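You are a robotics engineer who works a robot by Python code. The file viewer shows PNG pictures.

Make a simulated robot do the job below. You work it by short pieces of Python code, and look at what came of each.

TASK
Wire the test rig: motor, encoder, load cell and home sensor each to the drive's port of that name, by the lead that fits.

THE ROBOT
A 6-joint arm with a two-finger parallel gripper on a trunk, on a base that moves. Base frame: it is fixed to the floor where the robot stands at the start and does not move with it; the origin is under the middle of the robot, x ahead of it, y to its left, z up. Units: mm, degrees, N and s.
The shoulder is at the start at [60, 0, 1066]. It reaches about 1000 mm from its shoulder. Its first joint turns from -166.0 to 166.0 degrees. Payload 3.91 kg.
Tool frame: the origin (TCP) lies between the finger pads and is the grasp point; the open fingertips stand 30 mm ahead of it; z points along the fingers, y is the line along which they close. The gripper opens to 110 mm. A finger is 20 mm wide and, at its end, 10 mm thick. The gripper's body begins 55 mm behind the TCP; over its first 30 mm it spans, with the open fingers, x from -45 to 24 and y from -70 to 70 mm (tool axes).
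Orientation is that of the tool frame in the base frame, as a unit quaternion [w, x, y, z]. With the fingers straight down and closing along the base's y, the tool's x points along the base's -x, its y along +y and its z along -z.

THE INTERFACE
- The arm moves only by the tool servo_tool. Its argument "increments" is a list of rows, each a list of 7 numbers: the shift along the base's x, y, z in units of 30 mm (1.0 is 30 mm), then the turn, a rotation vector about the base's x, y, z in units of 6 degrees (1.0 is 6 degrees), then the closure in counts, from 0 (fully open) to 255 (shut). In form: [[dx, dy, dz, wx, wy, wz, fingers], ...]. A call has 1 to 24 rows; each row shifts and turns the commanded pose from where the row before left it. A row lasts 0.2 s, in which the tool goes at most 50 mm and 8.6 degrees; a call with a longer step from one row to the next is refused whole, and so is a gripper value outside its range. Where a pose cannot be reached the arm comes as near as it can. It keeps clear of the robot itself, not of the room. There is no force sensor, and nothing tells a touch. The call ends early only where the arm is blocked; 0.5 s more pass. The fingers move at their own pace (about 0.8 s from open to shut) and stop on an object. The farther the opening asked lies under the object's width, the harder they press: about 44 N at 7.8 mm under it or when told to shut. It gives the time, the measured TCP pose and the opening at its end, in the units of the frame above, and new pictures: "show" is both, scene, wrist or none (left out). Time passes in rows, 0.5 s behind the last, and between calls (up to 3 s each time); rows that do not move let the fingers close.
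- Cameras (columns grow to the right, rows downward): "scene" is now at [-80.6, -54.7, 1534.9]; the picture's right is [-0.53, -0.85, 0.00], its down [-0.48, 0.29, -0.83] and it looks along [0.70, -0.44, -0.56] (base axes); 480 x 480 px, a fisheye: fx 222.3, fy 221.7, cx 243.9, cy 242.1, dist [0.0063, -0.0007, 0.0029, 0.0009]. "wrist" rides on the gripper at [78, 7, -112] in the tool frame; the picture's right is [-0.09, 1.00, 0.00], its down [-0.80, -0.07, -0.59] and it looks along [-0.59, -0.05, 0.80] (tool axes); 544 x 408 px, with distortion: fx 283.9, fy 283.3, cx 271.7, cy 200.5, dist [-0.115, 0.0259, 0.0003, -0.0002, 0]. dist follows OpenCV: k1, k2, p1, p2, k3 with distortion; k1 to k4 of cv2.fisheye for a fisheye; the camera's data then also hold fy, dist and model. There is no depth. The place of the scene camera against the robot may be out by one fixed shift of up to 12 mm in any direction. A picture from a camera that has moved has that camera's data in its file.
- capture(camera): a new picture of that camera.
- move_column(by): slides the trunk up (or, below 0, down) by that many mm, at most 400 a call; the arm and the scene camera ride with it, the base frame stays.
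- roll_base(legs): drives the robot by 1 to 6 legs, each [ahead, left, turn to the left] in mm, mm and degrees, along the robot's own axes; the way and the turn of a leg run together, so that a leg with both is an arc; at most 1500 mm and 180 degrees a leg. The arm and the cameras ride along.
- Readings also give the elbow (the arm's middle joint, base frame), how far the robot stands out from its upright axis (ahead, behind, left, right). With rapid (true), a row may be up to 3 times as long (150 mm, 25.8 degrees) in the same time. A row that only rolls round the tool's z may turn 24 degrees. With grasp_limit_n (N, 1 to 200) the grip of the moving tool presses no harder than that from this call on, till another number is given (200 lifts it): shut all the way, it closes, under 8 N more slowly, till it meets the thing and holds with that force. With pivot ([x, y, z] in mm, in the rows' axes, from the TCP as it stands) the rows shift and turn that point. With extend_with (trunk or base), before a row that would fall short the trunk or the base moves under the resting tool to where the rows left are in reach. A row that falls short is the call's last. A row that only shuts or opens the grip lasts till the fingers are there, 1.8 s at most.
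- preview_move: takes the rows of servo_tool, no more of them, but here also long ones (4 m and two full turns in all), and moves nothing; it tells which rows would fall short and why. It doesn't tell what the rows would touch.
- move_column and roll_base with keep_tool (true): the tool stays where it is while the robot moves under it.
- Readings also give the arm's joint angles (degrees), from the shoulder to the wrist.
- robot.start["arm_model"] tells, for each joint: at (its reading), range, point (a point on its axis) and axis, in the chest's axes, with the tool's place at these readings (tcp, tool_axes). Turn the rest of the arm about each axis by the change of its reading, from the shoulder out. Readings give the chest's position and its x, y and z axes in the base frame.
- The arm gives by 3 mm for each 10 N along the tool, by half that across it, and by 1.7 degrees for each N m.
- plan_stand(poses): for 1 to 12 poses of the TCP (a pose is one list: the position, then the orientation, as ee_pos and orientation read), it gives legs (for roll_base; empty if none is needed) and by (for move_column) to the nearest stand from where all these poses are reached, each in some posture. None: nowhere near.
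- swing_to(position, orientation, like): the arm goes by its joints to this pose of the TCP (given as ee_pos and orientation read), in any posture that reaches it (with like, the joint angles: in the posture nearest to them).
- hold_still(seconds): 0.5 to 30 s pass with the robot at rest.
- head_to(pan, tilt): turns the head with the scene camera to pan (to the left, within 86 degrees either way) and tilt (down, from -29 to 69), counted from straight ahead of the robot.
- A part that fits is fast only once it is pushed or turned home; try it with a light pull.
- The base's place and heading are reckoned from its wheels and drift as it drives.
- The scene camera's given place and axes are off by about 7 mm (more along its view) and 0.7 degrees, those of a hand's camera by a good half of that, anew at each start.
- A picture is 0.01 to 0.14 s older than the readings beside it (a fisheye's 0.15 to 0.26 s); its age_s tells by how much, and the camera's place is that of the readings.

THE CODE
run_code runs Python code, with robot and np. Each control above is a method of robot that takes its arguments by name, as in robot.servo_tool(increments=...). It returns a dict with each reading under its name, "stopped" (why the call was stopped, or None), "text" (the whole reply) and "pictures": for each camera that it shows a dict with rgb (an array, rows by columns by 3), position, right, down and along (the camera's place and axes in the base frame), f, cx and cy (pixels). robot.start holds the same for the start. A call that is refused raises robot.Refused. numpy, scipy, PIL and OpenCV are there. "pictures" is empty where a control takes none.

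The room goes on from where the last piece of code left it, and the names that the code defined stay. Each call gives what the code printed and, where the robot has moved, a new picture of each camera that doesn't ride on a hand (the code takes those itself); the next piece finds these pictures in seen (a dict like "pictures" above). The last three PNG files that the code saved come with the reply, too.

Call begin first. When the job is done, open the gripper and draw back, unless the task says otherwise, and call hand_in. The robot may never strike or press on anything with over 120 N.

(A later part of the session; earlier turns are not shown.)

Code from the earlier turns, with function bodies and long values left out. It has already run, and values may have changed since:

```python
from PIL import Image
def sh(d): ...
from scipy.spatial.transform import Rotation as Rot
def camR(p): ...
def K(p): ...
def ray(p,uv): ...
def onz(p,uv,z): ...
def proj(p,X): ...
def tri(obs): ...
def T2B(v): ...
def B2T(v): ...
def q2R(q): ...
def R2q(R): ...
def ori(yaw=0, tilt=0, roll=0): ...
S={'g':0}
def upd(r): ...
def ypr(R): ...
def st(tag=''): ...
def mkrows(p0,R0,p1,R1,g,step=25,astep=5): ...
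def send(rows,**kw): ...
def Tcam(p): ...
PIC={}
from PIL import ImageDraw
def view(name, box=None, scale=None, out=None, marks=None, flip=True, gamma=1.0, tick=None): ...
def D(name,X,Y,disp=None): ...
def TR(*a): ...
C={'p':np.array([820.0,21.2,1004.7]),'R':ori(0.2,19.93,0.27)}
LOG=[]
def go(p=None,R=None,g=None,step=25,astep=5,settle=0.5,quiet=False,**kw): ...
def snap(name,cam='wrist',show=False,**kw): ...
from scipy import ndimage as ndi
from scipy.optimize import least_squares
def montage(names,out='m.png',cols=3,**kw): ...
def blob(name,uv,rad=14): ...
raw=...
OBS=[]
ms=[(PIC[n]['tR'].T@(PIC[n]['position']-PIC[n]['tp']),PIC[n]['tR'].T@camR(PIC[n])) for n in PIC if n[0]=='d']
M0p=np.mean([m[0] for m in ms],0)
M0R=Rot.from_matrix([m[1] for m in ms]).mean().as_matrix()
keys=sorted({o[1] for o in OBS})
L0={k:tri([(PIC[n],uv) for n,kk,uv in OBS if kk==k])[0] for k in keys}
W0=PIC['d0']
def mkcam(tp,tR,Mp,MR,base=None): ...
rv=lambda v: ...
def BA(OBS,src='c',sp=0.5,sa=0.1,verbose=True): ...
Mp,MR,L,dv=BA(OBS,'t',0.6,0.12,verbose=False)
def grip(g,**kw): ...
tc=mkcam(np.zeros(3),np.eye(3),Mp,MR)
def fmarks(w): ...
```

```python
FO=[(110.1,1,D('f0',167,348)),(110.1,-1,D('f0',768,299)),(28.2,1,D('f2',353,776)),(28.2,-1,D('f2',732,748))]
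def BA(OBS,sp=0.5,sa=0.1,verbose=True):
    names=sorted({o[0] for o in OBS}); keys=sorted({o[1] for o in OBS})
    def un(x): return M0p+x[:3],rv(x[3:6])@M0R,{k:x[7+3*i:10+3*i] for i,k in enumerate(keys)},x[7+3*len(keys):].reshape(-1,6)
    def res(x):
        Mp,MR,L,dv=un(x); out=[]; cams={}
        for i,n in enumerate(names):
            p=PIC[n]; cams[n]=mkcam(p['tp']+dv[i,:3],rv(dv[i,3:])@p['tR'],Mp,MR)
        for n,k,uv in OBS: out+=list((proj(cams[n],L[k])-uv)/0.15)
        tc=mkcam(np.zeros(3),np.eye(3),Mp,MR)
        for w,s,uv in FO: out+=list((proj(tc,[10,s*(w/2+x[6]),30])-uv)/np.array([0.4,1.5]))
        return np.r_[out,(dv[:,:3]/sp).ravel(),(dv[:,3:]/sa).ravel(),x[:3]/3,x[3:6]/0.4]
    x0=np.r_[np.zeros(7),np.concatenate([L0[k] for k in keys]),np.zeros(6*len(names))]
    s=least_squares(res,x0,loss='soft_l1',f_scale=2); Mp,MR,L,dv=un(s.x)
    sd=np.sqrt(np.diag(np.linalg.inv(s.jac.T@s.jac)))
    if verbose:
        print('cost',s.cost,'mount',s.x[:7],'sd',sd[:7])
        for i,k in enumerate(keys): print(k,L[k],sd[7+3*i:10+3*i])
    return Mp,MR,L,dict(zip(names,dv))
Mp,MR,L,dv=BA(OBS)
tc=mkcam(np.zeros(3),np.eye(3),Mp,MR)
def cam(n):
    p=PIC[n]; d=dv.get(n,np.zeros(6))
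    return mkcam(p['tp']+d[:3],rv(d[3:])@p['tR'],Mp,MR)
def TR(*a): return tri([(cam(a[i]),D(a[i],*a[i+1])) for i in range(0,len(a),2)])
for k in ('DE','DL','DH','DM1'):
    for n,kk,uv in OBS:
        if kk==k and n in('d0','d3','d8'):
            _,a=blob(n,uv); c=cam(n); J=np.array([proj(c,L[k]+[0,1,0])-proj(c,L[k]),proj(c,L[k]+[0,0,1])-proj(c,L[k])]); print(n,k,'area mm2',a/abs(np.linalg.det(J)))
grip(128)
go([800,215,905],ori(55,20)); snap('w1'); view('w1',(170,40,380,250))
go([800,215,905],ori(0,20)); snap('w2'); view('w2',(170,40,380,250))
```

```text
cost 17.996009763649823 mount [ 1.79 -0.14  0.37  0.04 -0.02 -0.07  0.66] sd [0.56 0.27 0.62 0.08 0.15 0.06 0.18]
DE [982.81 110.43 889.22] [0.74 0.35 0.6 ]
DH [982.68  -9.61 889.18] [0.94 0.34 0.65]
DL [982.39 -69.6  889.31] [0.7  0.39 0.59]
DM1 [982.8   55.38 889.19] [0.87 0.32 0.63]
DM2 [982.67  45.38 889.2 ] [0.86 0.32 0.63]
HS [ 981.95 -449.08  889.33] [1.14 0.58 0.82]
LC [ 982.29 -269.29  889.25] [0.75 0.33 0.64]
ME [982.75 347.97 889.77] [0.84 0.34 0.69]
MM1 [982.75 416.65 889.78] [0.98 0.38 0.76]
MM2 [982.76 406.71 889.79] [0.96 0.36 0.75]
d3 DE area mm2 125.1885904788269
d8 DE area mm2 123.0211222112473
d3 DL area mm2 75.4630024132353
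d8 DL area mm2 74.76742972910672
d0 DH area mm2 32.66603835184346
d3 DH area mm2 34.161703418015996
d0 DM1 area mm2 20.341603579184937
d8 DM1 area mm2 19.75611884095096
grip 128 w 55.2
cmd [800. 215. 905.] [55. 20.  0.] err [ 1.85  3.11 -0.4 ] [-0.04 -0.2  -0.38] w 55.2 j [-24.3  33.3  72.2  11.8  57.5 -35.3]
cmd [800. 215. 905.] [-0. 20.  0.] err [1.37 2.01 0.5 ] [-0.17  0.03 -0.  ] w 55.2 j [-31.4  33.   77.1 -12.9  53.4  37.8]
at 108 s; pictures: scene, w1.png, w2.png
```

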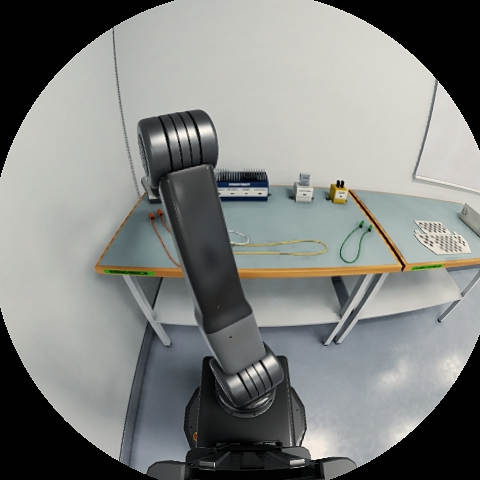

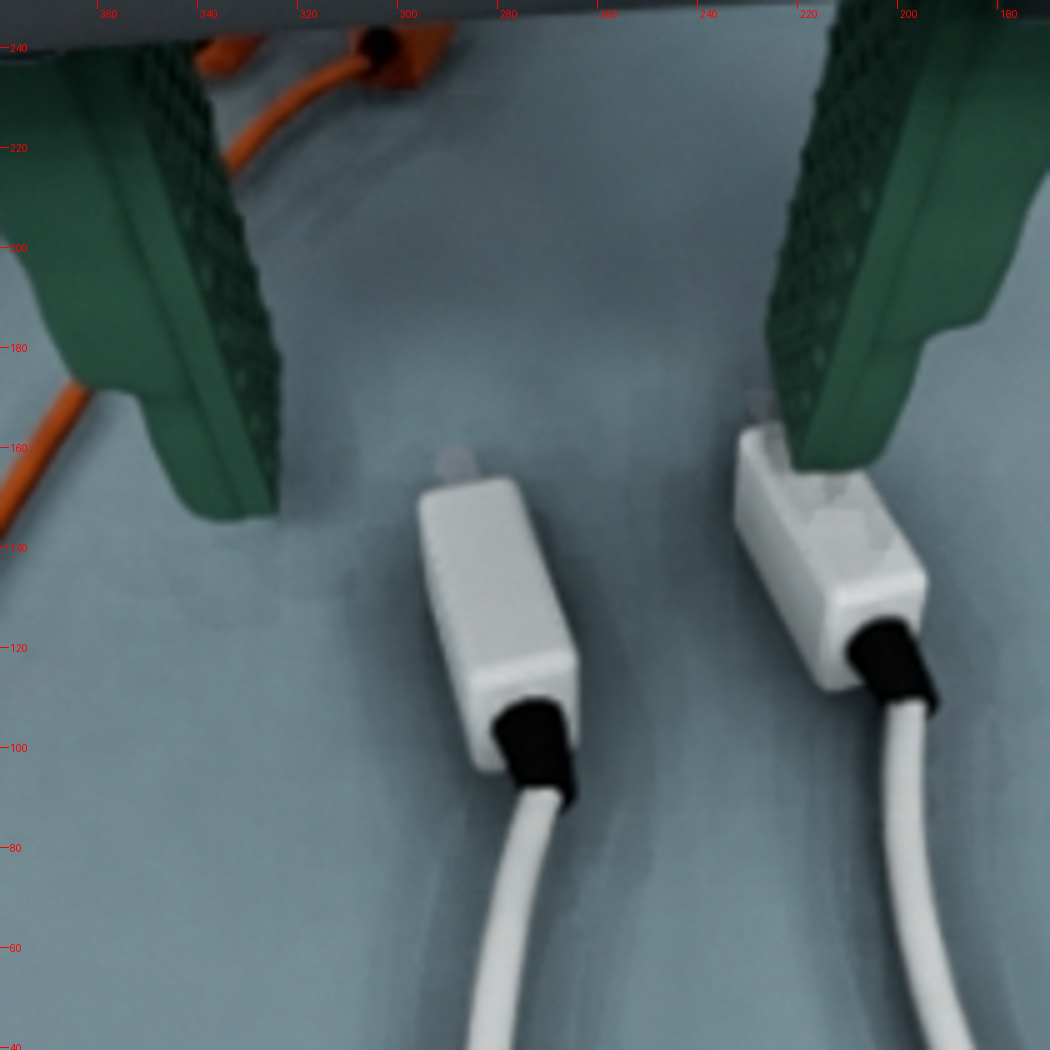

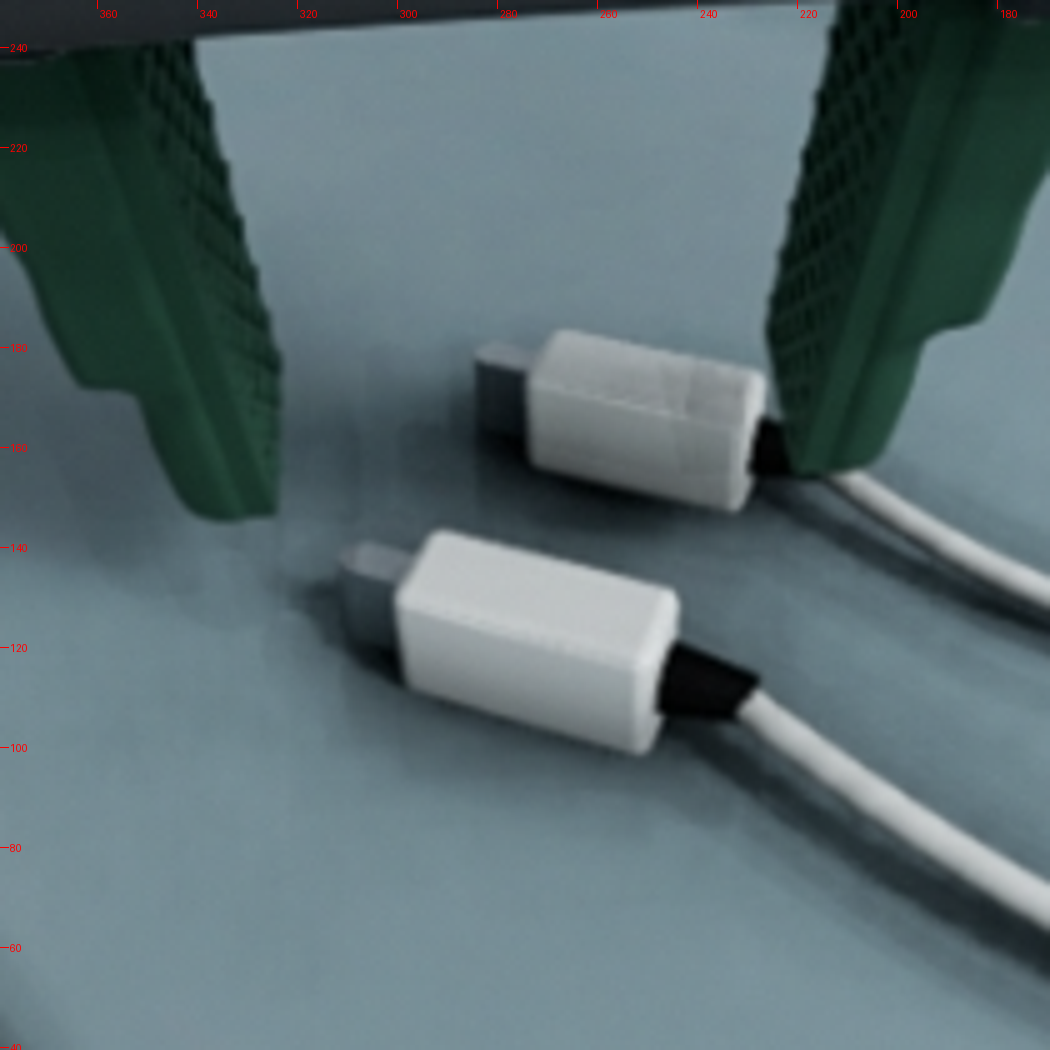

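```python
from scipy.spatial import ConvexHull
def fib(n):
    i=np.arange(n)+0.5; ph=np.arccos(1-2*i/n); th=np.pi*(1+5**.5)*i
    return np.c_[np.cos(th)*np.sin(ph),np.sin(th)*np.sin(ph),np.cos(ph)]
SPH=np.r_[fib(300)]
def rbox(Lx,Wy,Hz,r=1.5): return np.sign(SPH)*(np.array([Lx,Wy,Hz])/2-r)+SPH*r
def rcyl(Lx,d,r=1.0):
    rad=SPH[:,1:]/np.linalg.norm(SPH[:,1:],axis=1)[:,None]
    return np.c_[np.sign(SPH[:,0])*(Lx/2-r),rad*(d/2-r)]+SPH*r
def PR(yaw,pitch=0,roll=0): return Rot.from_euler('ZYX',[yaw,-pitch,roll],degrees=True).as_matrix()  # pitch>0: nose up
def place(pts,x): return pts@PR(*x[3:6]).T+np.array(x[:3])
def hull2(c,P):
    u=proj(c,P); h=ConvexHull(u); return u[h.vertices],h.equations
def samp(poly,ds=1.0):
    P=np.r_[poly,poly[:1]]; s=np.r_[0,np.cumsum(np.linalg.norm(np.diff(P,axis=0),axis=1))]; t=np.arange(0,s[-1],ds)
    return np.c_[np.interp(t,s,P[:,0]),np.interp(t,s,P[:,1])]
def overlay(name,sets,box=None,c=None,pad=25,out=None,pts=None,gamma=0.8,scale=None):
    c=c or cam(name); polys=[hull2(c,P)[0] for P in sets]
    if box is None:
        a=np.concatenate(polys); box=(*(a.min(0)-pad),*(a.max(0)+pad))
    if scale is None: scale=max(1,int(800/max(box[2]-box[0],box[3]-box[1])))
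    im=view(name,box,scale=scale,out='/tmp/tmp.bmp',gamma=gamma); x0,y0,x1,y1,s,_=PIC[name]['disp']; d=ImageDraw.Draw(im)
    f=lambda q:((x1-0.5-q[0])*s,(y1-0.5-q[1])*s)
    for poly in polys: d.line([f(q) for q in np.r_[poly,poly[:1]]],fill=(255,0,255))
    if pts is not None:
        for q in pts: X,Y=f(q); d.ellipse([X-1,Y-1,X+1,Y+1],fill=(0,255,255))
    if out!=0: im.save(out or name+'.png')
    return im
def side(ims,out='m.png'):
    M=Image.new('RGB',(sum(i.width for i in ims),max(i.height for i in ims))); x=0
    for i in ims: M.paste(i,(x,0)); x+=i.width
    M.save(out)
for a,b in [((418,494),(396,596)),((515,477),(438,529)),((579,652),(680,590)),((470,678),(640,668)),((478,773),(645,757))]:
    print(TR('w1',a,'w2',b))
print('nose',TR('w1',(452,450),'w2',(350,550)))
print('p1',TR('w1',(740,430),'w2',(527,378)),TR('w1',(826,692),'w2',(738,513)),TR('w1',(928,572),'w2',(767,372)))
```

```text
(array([796.  , 233.16, 866.43]), [array([ 0.1, -0.4]), array([0.2, 0.4])])
(array([806.59, 228.42, 865.74]), [array([ 0.2, -0.6]), array([0.2, 0.6])])
(array([793.83, 202.71, 866.77]), [array([ 0.4, -1.2]), array([0.5, 1.1])])
(array([784.17, 208.28, 865.79]), [array([ 0.3, -0.7]), array([0.3, 0.7])])
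(array([783.67, 207.53, 851.31]), [array([ 0.2, -0.5]), array([0.2, 0.5])])
nose (array([804.94, 238.47, 864.66]), [array([ 0. , -0.1]), array([0. , 0.1])])
p1 (array([832.03, 216.19, 866.32]), [array([ 0.1, -0.4]), array([0.1, 0.3])]) (array([819.79, 190.17, 851.15]), [array([ 0.1, -0.4]), array([0.1, 0.3])]) (array([828.7 , 185.61, 867.39]), [array([ 0.2, -0.9]), array([0.3, 0.7])])
at 108 s; pictures: none, as the robot has not moved
```

```python
def fingers(n):
    p=PIC[n]; w=p['w']/2+0.3; out=[]
    for s in (-1,1):
        P=np.array([[x,s*y,z] for x in (-10.3,10.3) for y,z in ((w,30.3),(w+10,30.3),(w+16,10),(w,-55),(w+16,-55))])
        out.append(hull2(tc,P)[1])
    return out
def inside(eq,u,m=0): return (u@eq[:,:2].T+eq[:,2]).max(1)<m
def boot(Lx):
    a=np.linspace(0,2*np.pi,16,endpoint=False)
    return np.r_[np.c_[np.full(16,-Lx/2),4.6*np.cos(a),4.6*np.sin(a)],np.c_[np.full(16,-Lx/2-13),3.5*np.cos(a),3.5*np.sin(a)],np.c_[np.full(16,-Lx/2-25),3.5*np.cos(a),3.5*np.sin(a)]]
def feat(n,col):
    a=PIC[n]['rgb'].astype(float); R,G,B=a[...,0],a[...,1],a[...,2]
    return {'w':R,'o':R-0.5*(G+B)*0.9,'y':0.5*(R+G)-B*0.9,'g':G-0.5*(R+B)*0.9}[col]
def edges(n,c,P,col,masks,rng=3,thr=6):
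    poly,eq=hull2(c,P); u=samp(poly,1.0); k=(u@eq[:,:2].T+eq[:,2]).argmax(1); nn=eq[k,:2]
    t=np.arange(-rng,rng+.01,0.25); F=feat(n,col)
    q=u[:,None]+nn[:,None]*t[None,:,None]
    g=lambda q: ndi.map_coordinates(F,[q[...,1],q[...,0]],order=1,mode='nearest')
    gr=g(q-0.75*nn[:,None])-g(q+0.75*nn[:,None])
    j=gr.argmax(1); mx=gr.max(1); w=np.clip(gr-0.7*mx[:,None],0,None)*(abs(t[None]-t[j][:,None])<=1.5)
    tt=(w*t).sum(1)/(w.sum(1)+1e-9); e=u+nn*tt[:,None]
    ok=(mx>thr)&(j>0)&(j<len(t)-1)&(u[:,1]>3)&(u[:,0]>3)&(u[:,0]<540)
    for m in masks: ok&=~inside(m,u,1.5)
    return e[ok]
def fit(names,col,x0,dims,free,shape=rbox,prior=None,cams=None,rngs=(4,3,2,1.5),fmask=True,show=True,out='m.png'):
    x=np.r_[x0,dims].astype(float); xi=x.copy(); cams=cams or [cam(n) for n in names]
    sig=np.array(prior if prior is not None else [5,5,5,10,10,10]+[3]*len(dims),float)
    for rng in rngs:
        P=place(shape(*x[6:]),x)
        E=[edges(n,c,P,col,[hull2(c,place(boot(x[6]),x))[1]]+(fingers(n) if fmask else []),rng) for n,c in zip(names,cams)]
        def res(z):
            y=x.copy(); y[free]=z; P=place(shape(*y[6:]),y); o=[]
            for c,e in zip(cams,E):
                eq=hull2(c,P)[1]; o.append((e@eq[:,:2].T+eq[:,2]).max(1)/0.4)
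            return np.r_[np.concatenate(o),(z-xi[free])/sig[free]]
        s=least_squares(res,x[free],loss='cauchy',f_scale=1.5,diff_step=None,x_scale=1.0); x[free]=s.x
    print('fit',x,'n',[len(e) for e in E],'med',np.median(abs(s.fun))*0.4)
    if show: side([overlay(n,[place(shape(*x[6:]),x)],c=c,pts=e,out=0,pad=18,scale=6) for n,c,e in zip(names,cams,E)],out)
    return x
ZT=849.3
W2=fit(['w1','w2','b2'],'w',[795.2,218,858.3,64,0,0],[30,12,18],list(range(9)),out='m1.png')
W1=fit(['w1','w2','b2'],'w',[830.5,201,858.3,64,0,0],[30,12,18],list(range(9)),out='m2.png')
O1=fit(['d9','d10','d11','b1'],'o',[858,389,859,40,0,0],[32,14,20],list(range(9)),rngs=(7,5,3,2,1.5),out='m3.png')
```

```text
fit [795.3  218.15 858.1   64.45   0.13   0.34  29.53  11.53  16.6 ] n [128, 146, 64] med 0.1574332712327191
fit [830.96 200.94 858.67  63.8   -0.49  -0.63  29.3   11.85  16.44] n [100, 121, 100] med 0.19636335615909672
fit [856.86 388.25 860.19  37.82   0.52   0.36  28.99  13.86  22.33] n [148, 130, 92, 127] med 0.18093561083608023
at 108 s; pictures: m1.png, m2.png
```

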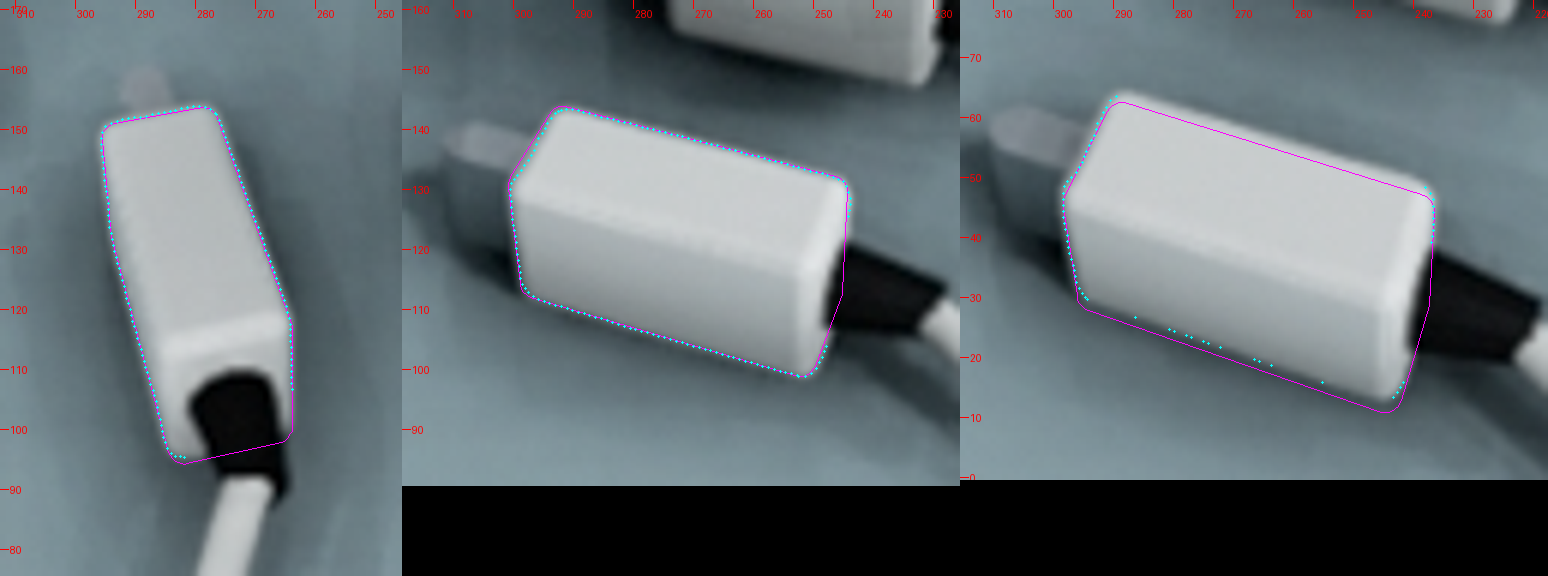

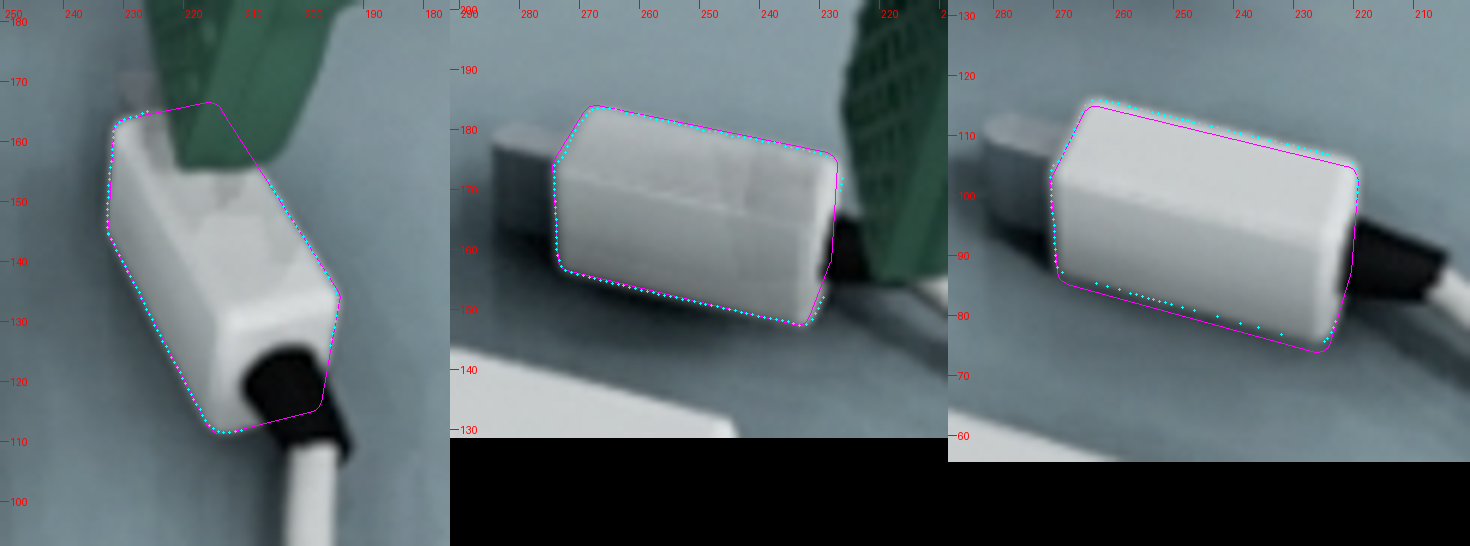

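```python
go([780,200,980],ori(0,20))
go([790,-480,980],ori(-20,20))
go([810,-515,915],ori(-30,20)); snap('g1'); view('g1',(170,20,380,230))
go([810,-515,915],ori(-80,20)); snap('g2'); view('g2',(170,20,380,230))
```

```text
cmd [780. 200. 980.] [-0. 20.  0.] err [1.24 0.78 0.3 ] [-0.17  0.03 -0.  ] w 55.2 j [-31.1  26.3  74.1 -11.5  62.9  34.9]
cmd [ 790. -480.  980.] [-20.  20.   0.] err [ 1.61 -0.91 -0.3 ] [ 0.32  0.05 -0.22] w 55.2 j [ 38.4  48.1  35.8   6.4  77.3 -18.5]
cmd [ 810. -515.  915.] [-30.  20.   0.] err [1.03 1.66 1.6 ] [-0.08  0.11 -0.08] w 55.2 j [38.5 54.7 34.3  2.9 71.1 -9. ]
cmd [ 810. -515.  915.] [-80.  20.   0.] err [ 1.82  2.58 -0.1 ] [-0.09  0.15  0.04] w 55.2 j [ 34.   57.7  32.1 -14.9  76.4  47.8]
at 122 s; pictures: scene, g1.png, g2.png
```

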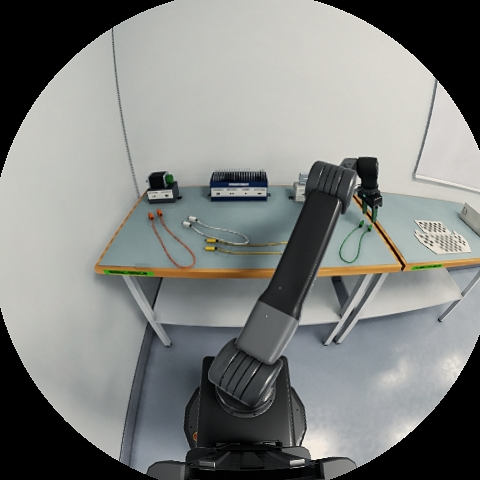

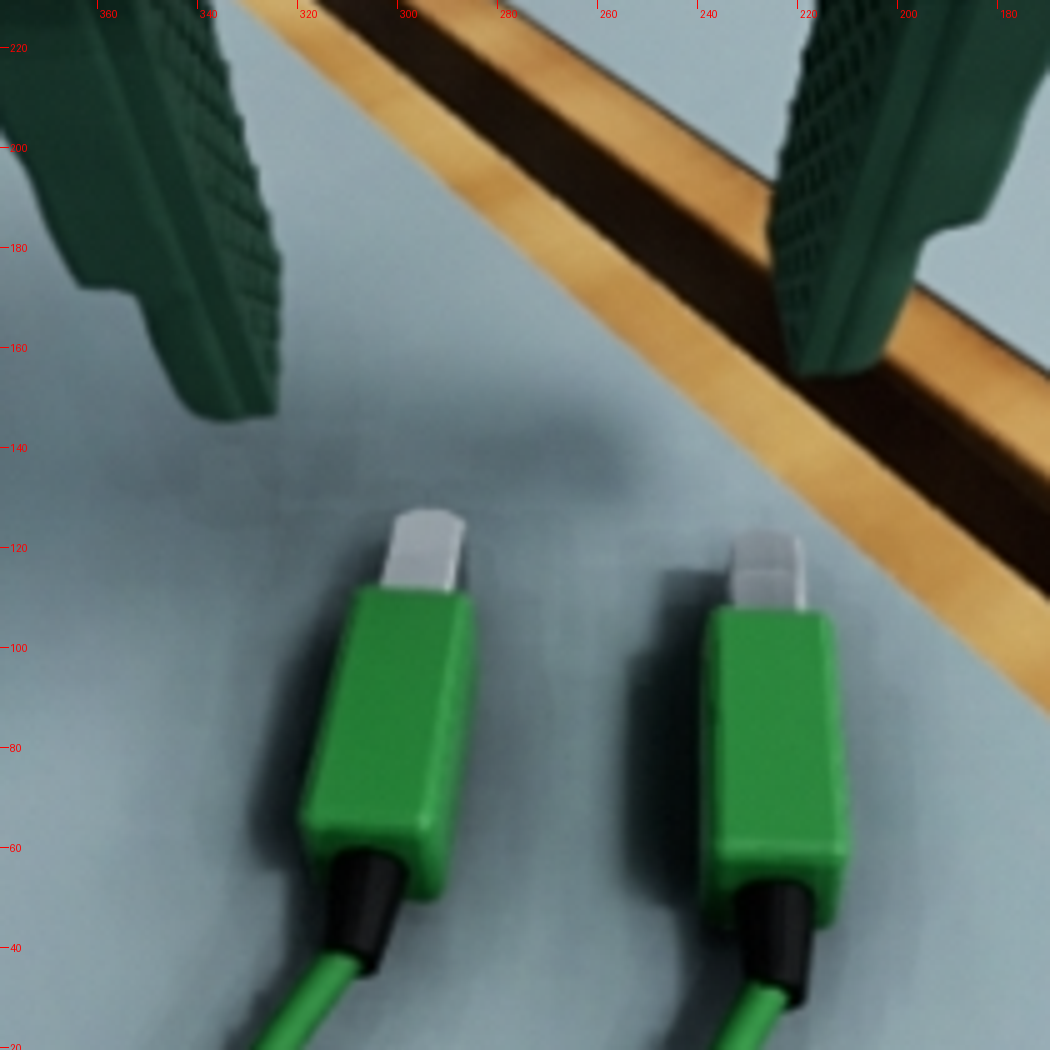

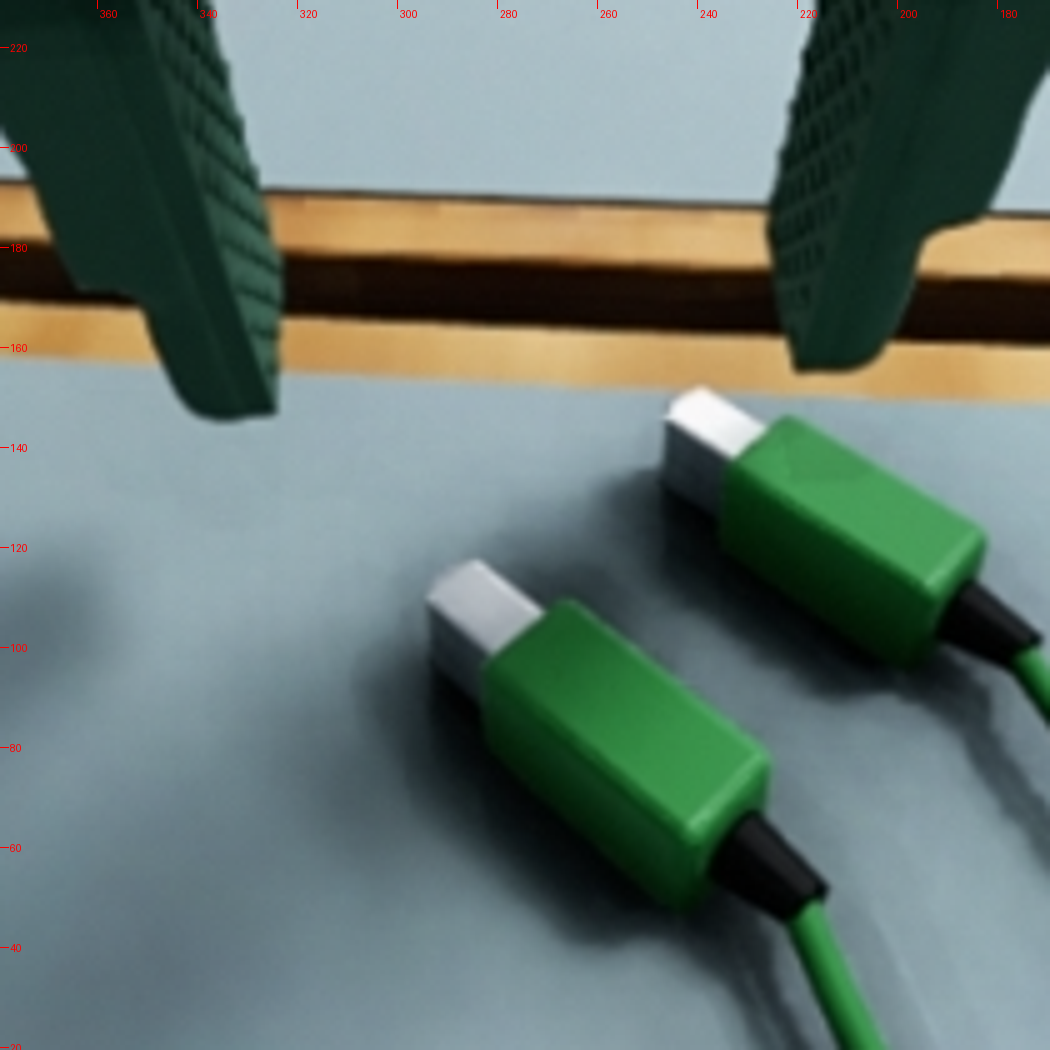

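```python
print(TR('g1',(400,710),'g2',(630,710)),TR('g1',(772,730),'g2',(857,500)))
for a,b in [((395,517),(427,596)),((463,520),(478,560)),((383,587),(490,655)),((454,590),(545,613))]: print(TR('g1',a,'g2',b))
a=TR('g1',(400,710),'g2',(630,710))[0]; b=TR('g1',(772,730),'g2',(857,500))[0]
G1=fit(['g1','g2'],'g',[a[0],a[1],858,-38,0,0],[30,14,16],list(range(9)),rngs=(7,5,3,2,1.5),out='m1.png')
G2=fit(['g1','g2'],'g',[b[0],b[1],858,-38,0,0],[30,14,16],list(range(9)),rngs=(7,5,3,2,1.5),out='m2.png')
```

```text
(array([ 800.41, -487.65,  862.94]), [array([-0.2,  0.7]), array([-0.3, -0.7])]) (array([ 775.02, -516.81,  864.36]), [array([-0.2,  0.7]), array([-0.3, -0.6])])
(array([ 823.56, -500.53,  863.35]), [array([-0.1,  0.4]), array([-0.2, -0.4])])
(array([ 818.81, -507.02,  862.54]), [array([-0.,  0.]), array([-0., -0.])])
(array([ 815.89, -494.28,  862.25]), [array([-0. ,  0.1]), array([-0. , -0.1])])
(array([ 810.58, -500.5 ,  862.27]), [array([ 0.1, -0.3]), array([0.1, 0.3])])
fit [ 801.31 -487.08  856.93  -39.95    0.16    2.32   29.15   13.79   15.04] n [147, 157] med 0.1278852817864049
fit [ 775.33 -518.26  856.15  -39.99   -0.03   -2.72   28.92   13.26   16.42] n [139, 125] med 0.15016640656706848
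at 122 s; pictures: m1.png, m2.png
```

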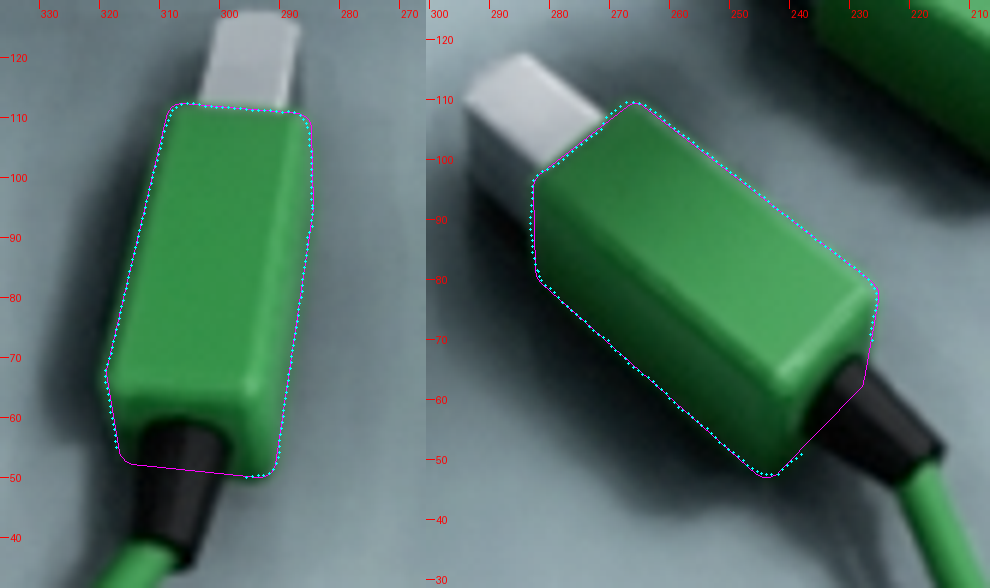

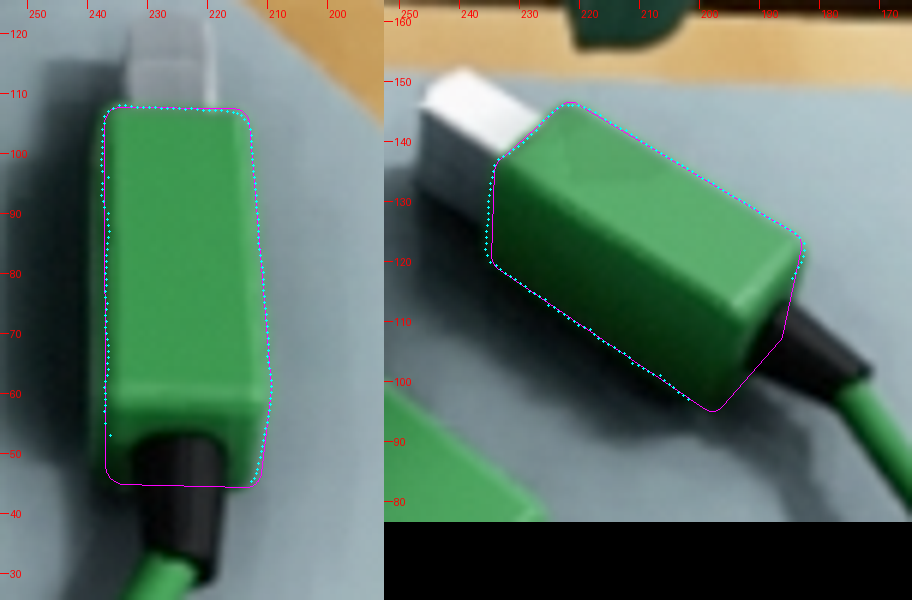

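```python
ZT=849.5
def gpose(x,tilt,clear=2.5,back=1.0):
    R=ori(x[3],tilt); t=np.radians(tilt); ax=PR(x[3])[:,0]
    ztcp=ZT+clear+30*np.cos(t)+10*abs(np.sin(t))
    zg=(ztcp-x[2])/np.cos(t)
    return np.array(x[:3])-ax*back-R[:,2]*zg,R
def gw(w): return int(round(255*(1-w/110.4)))
def cgo(p,R=None,tol=0.9,n=2,**kw):
    # go, then trim the command by the measured error
    p=np.array(p,float); go(p+S.get('off',0),R,**kw)
    for i in range(n):
        e=S['p']-p
        if np.abs(e).max()<tol: break
        go(C['p']-0.8*e,quiet=True)
    S['off']=np.clip(C['p']-p,-3,3); print('  at',S['p'],'miss',S['p']-p)
go([790,-480,990],ori(-20,20))
p,R=gpose(W1,15)
go(p+[0,0,110],R,g=190)
cgo(p+[0,0,25],R); snap('h1')
W1=fit(['h1'],'w',W1[:6]*[1,1,0,1,0,0]+[0,0,ZT+8.5,0,0,0],[29.5,11.7,16.6],[0,1,3])
view('h1')
```

```text
cmd [ 790. -480.  990.] [-20.  20.   0.] err [ 2.2   2.56 -0.4 ] [0.03 0.17 0.09] w 55.2 j [ 38.3  47.9  34.7   6.2  78.5 -18.6]
cmd [827.58 194.06 993.57] [63.8 15.   0. ] err [1.25 2.87 1.13] [-0.19  0.15 -0.03] w 28.1 j [-21.6  34.7  54.7  10.   79.6 -43. ]
cmd [827.58 194.06 908.57] [63.8 15.   0. ] err [ 1.44 -0.13 -1.07] [-0.19 -0.02 -0.04] w 28.1 j [-21.4  37.7  63.6  10.7  67.8 -45.4]
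  at [826.94 194.83 909.1 ] miss [-0.64  0.77  0.53]
fit [831.15 200.26 858.    64.54   0.     0.    29.5   11.7   16.6 ] n [118] med 0.10918001609550743
at 137 s; pictures: scene, m.png, h1.png
```

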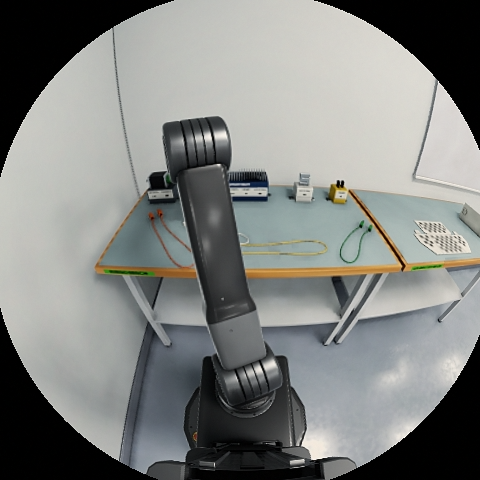

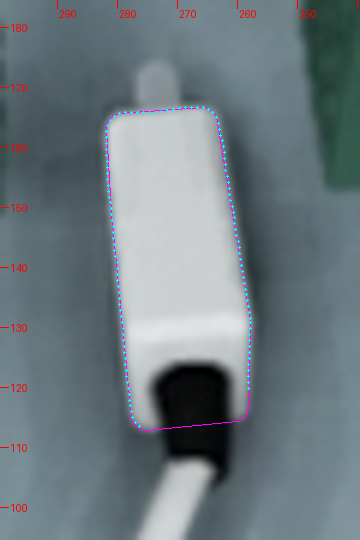

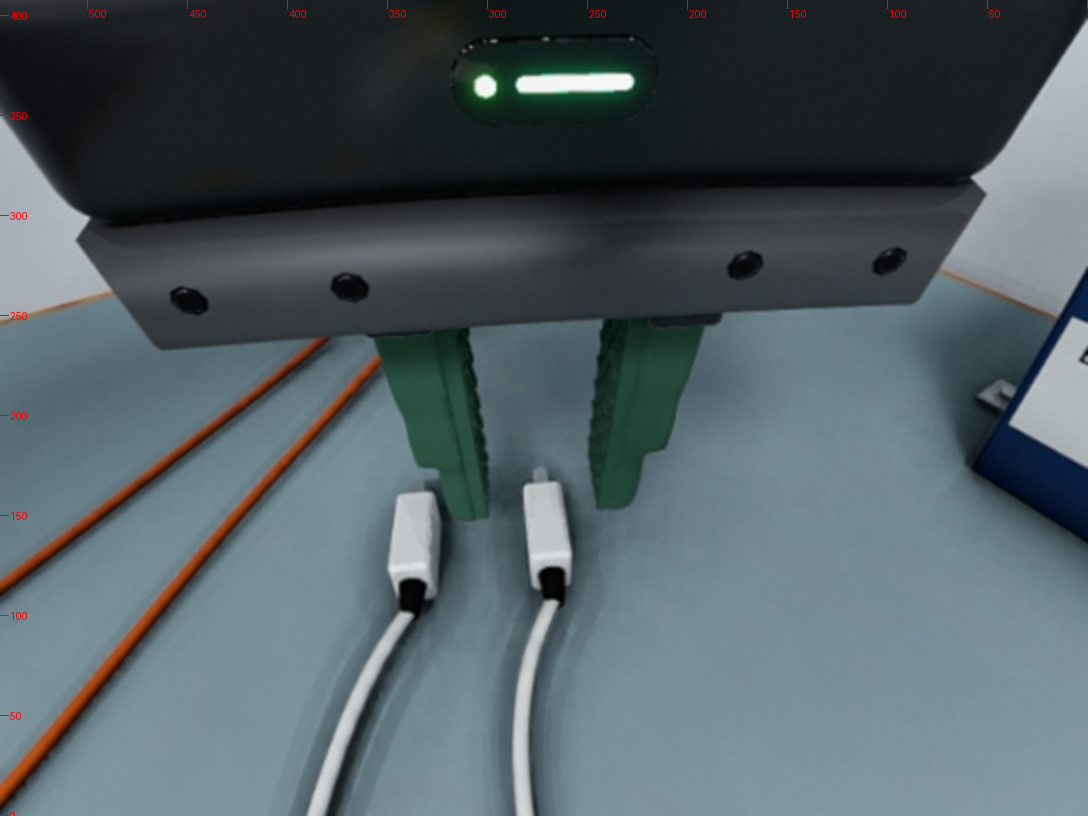

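```python
cgo(p,R,step=10); grip(255,grasp_limit_n=30); snap('h2')
go(C['p']+[0,0,50],step=15)
go([865,50,935],ori(30,15),step=20); snap('h3')
go([820,-170,935],ori(-15,15),step=20); snap('h4')
montage(['h2','h3','h4'])
```

```text
cmd [825.34 192.8  883.83] [63.8 15.   0. ] err [ 2.69  1.11 -0.43] [-0.19  0.15 -0.03] w 28.1 j [-21.4  39.   65.8  11.   64.4 -46.1]
  at [828.03 193.91 883.4 ] miss [ 0.45 -0.15 -0.17]
grip 255 w 10.9
cmd [825.34 192.8  933.83] [63.8 15.   0. ] err [1.72 1.76 0.07] [-0.36  0.32 -0.05] w 10.9 j [-21.5  36.5  61.5  10.4  71.4 -44.7]
cmd [865.  50. 935.] [30. 15.  0.] err [ 2.4   1.28 -1.6 ] [-0.18  0.22 -0.15] w 10.9 j [ -9.1  36.4  62.7   5.6  67.2 -22.3]
cmd [ 820. -170.  935.] [-15.  15.   0.] err [ 2.69  1.5  -0.5 ] [-0.03  0.06 -0.13] w 10.9 j [ 9.8 32.9 69.4 -1.6 62.9  5.8]
at 148 s; pictures: scene, m.png
```

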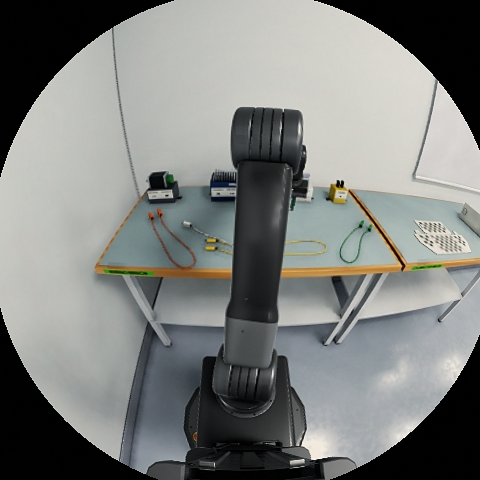

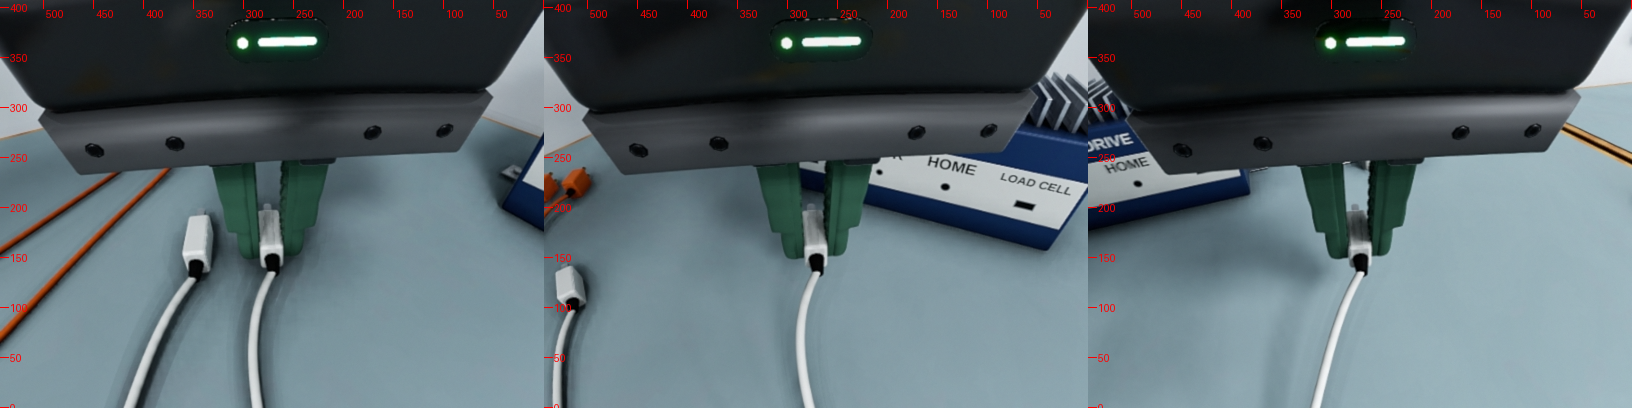

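```python
cgo([815,-170,883.9],ori(-15,15),step=12); grip(190); go(C['p']+[0,0,25],step=12); snap('h5')
def guess(n,uv,z): return onz(cam(n),uv,z)
W1=fit(['h5'],'w',[822,-172,ZT+8.5,-15,0,0],[29.5,11.7,16.6],[0,1,3],rngs=(8,5,3,2))
view('h5')
```

```text
cmd [ 812.77 -171.26  884.17] [-15.  15.   0.] err [ 1.31  3.26 -0.57] [-0.18  0.06  0.11] w 10.9 j [ 9.9 34.7 75.3 -1.7 55.1  5.9]
  at [ 814.48 -169.35  883.5 ] miss [-0.52  0.65 -0.4 ]
grip 190 w 27.9
cmd [ 813.51 -172.86  909.41] [-15.  15.   0.] err [ 0.96  3.06 -0.61] [-0.07  0.19  0.12] w 27.9 j [10.1 33.4 73.  -1.6 58.8  5.6]
fit [ 821.37 -173.11  858.    -20.84    0.      0.     29.5    11.7    16.6 ] n [120] med 0.3567027922704824
at 154 s; pictures: scene, m.png, h5.png
```

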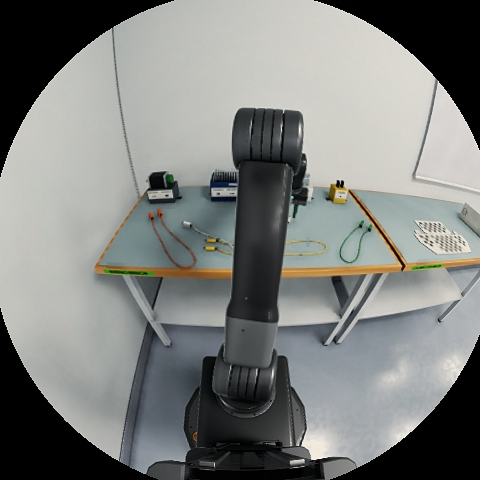

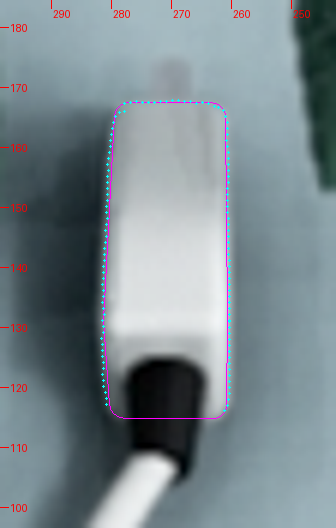

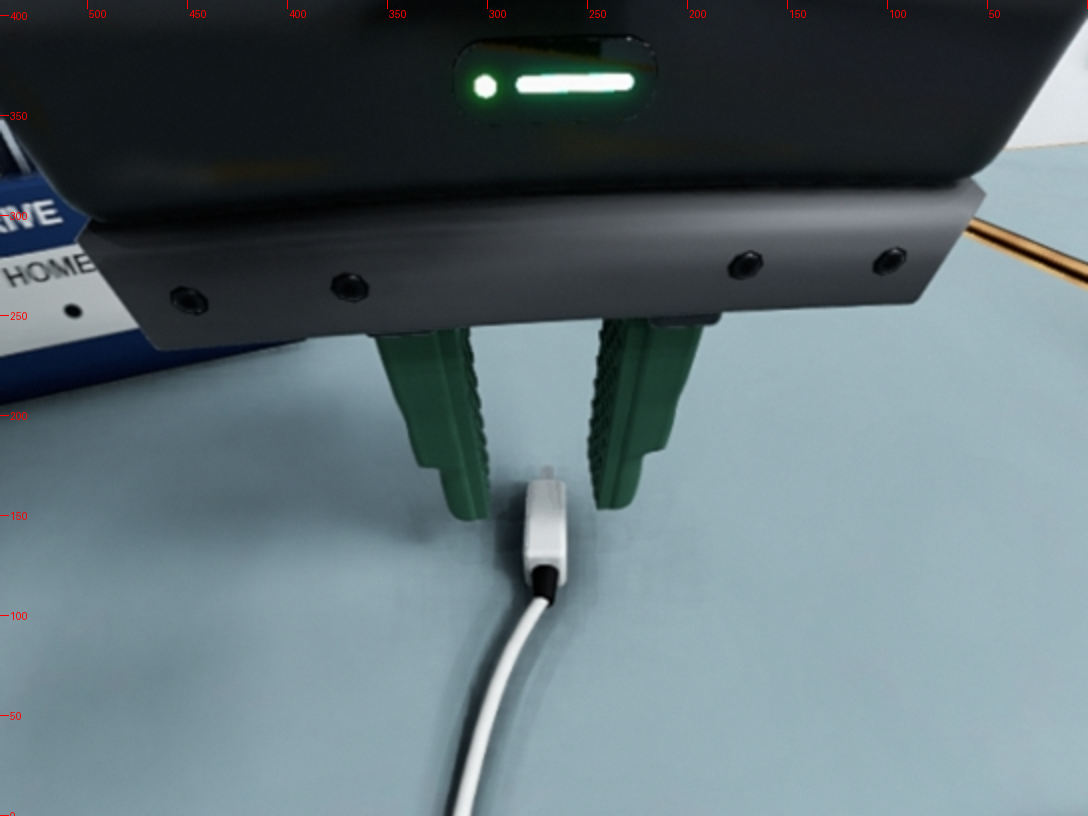

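```python
def path(pts,settle=0.5,**kw):
    rows=[]; p=C['p']
    for q in pts:
        rows.append([*map(float,T2B(np.array(q)-p)/30),0,0,0,S['g']]); p=np.array(q,float)
    send(rows,**kw); C['p']=p
    if settle: upd(robot.hold_still(seconds=settle))
def tip(x,s,name,w=50,depth=3.5,amax=70,pre=1.0,stages=(30,)):
    # s=+1: tip to the plug's left, -1: to its right
    W,H=x[7]+0.3,x[8]+0.3; R=ori(x[3],0); d=s*PR(x[3])[:,1]; c=np.array([x[0],x[1],ZT])
    piv=c+d*W/2; h=H-depth
    tcp=lambda a,b: piv+d*(a+w/2)+[0,0,b+30]
    go(tcp(-W-5,h+15)+S['off'],R,g=gw(w),quiet=True); cgo(tcp(-W-5,h),R,step=8,tol=0.6,n=3,quiet=True); snap(name+'0')
    off=C['p']-tcp(-W-5,h)
    path([tcp(a,h)+off for a in np.linspace(-W-5,-W+pre,5)[1:]]); snap(name+'1')
    a0=0; names=[name+'0',name+'1']
    for i,a1 in enumerate((*stages,amax)):
        th=np.radians(np.linspace(a0,a1,int((a1-a0)/5)+1)[1:])
        path([tcp(pre-W*np.cos(t)+h*np.sin(t),W*np.sin(t)+h*np.cos(t))+off for t in th]); a0=a1
        names.append(name+str(i+2)); snap(names[-1])
    go(C['p']+[0,0,15],quiet=True); names.append(name+'e'); snap(names[-1])
    montage(names,box=(190,80,360,220),scale=3,cols=3)
tip(W1,-1,'t1',stages=(20,40))
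```

```text
at [ 817.11 -186.11  891.5 ] miss [ 0.73  0.08 -1.4 ]
at 168 s; pictures: scene, m.png
```

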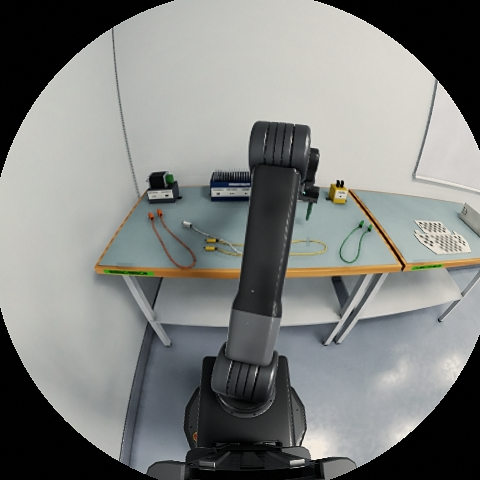

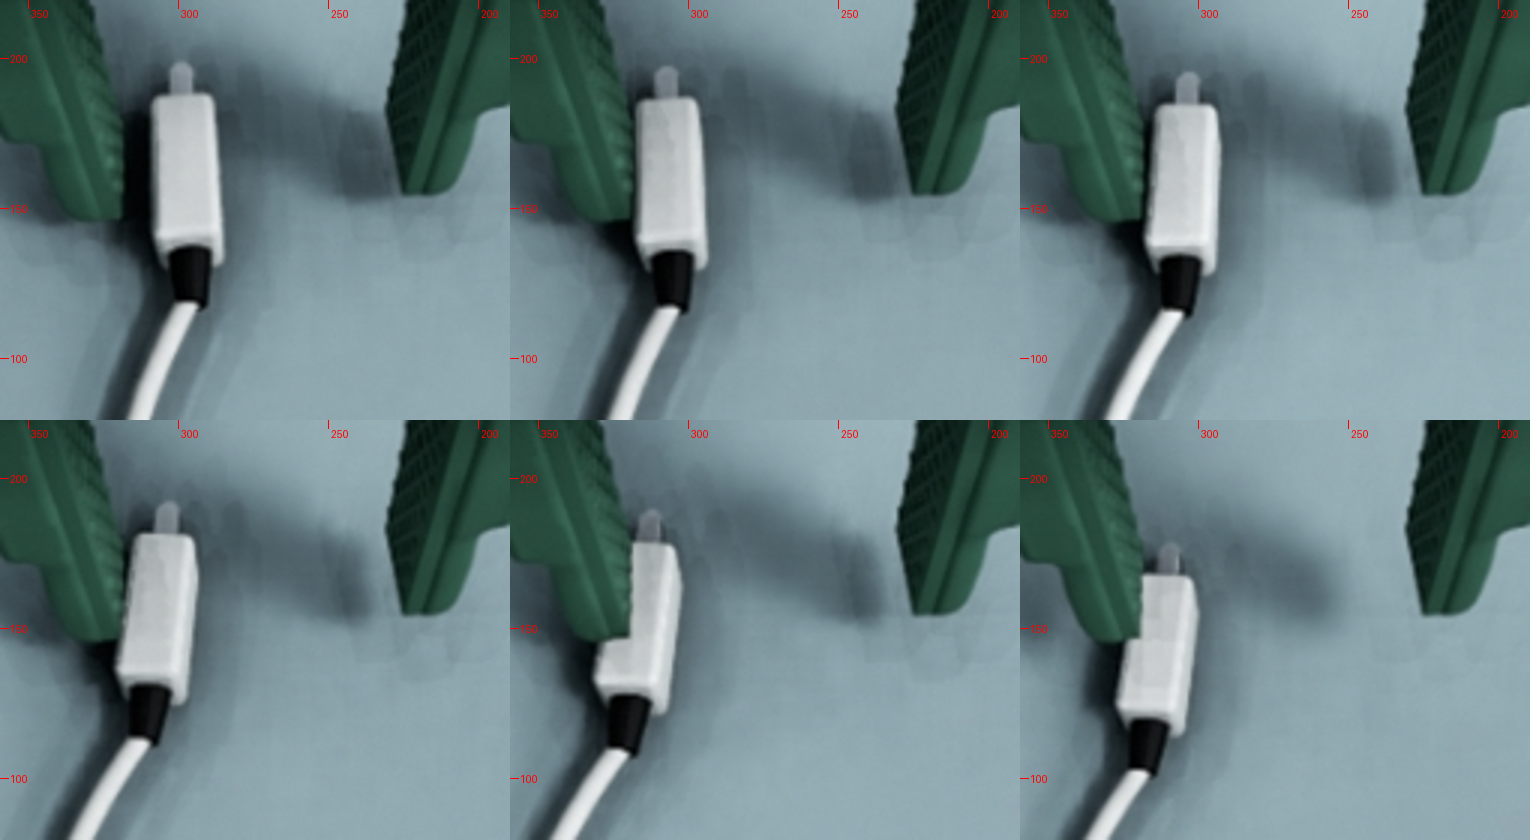

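```python
DW=[29.5,11.7,16.6]
x=W1.copy(); x[:3]=guess('t1e',(313,137),ZT+12); x[2]=ZT+8.5
W1=fit(['t1e'],'w',x[:6],DW,[0,1,3],rngs=(8,5,3,2),out='m1.png')
def tip2(x,s,name,w=50,e=3.0,press=1.5,amax=65,stages=(20,40)):
    W,H=x[7]+0.3,x[8]+0.3; R=ori(x[3],0); d=s*PR(x[3])[:,1]; c=np.array([x[0],x[1],ZT])
    piv=c+d*W/2
    tcp=lambda a,b: piv+d*(a-w/2)+[0,0,b+30]
    go(tcp(-e,H+15)+S['off'],R,g=gw(w),quiet=True); cgo(tcp(-e,H+3),R,step=8,tol=0.6,n=2,quiet=True); snap(name+'0')
    # relative check of the plug against the finger
    y=fit([name+'0'],col_of(x),x[:6],x[6:],[0,1,3],rngs=(4,3,2),show=False)
    piv=np.array([y[0],y[1],ZT])+d*W/2
    off=C['p']-S['p']; h=H-press
    path([tcp(-e,H+2)+off,tcp(-e,H+1)+off,tcp(-e,H)+off,tcp(-e,h)+off]); snap(name+'1'); print('pressed',S['p']-tcp(-e,h))
    a0=0; names=[name+'0',name+'1']
    for i,a1 in enumerate((*stages,amax)):
        th=np.radians(np.linspace(a0,a1,int((a1-a0)/5)+1)[1:])
        path([tcp(-e*np.cos(t)+h*np.sin(t),e*np.sin(t)+h*np.cos(t))+off for t in th]); a0=a1
        names.append(name+str(i+2)); snap(names[-1])
    go(C['p']+d*5,quiet=True,settle=0); go(C['p']+[0,0,25],quiet=True); names.append(name+'e'); snap(names[-1])
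    montage(names,box=(190,80,360,220),scale=3,cols=3)
def col_of(x): return 'w' if abs(x[7]+x[8]-28.3)<0.5 else 'o' if x[7]+x[8]>34 else 'g'
tip2(W1,-1,'t2')
```

```text
fit [ 814.12 -185.61  858.    -29.2     0.      0.     29.5    11.7    16.6 ] n [96] med 0.11594444504655144
  at [ 825.22 -166.11  899.6 ] miss [0.37 0.29 0.2 ]
fit [ 813.57 -184.36  858.    -29.13    0.      0.     29.5    11.7    16.6 ] n [87] med 0.20270541472751802
pressed [ 1.09 -1.09  2.1 ]
at 181 s; pictures: scene, m1.png, m.png
```

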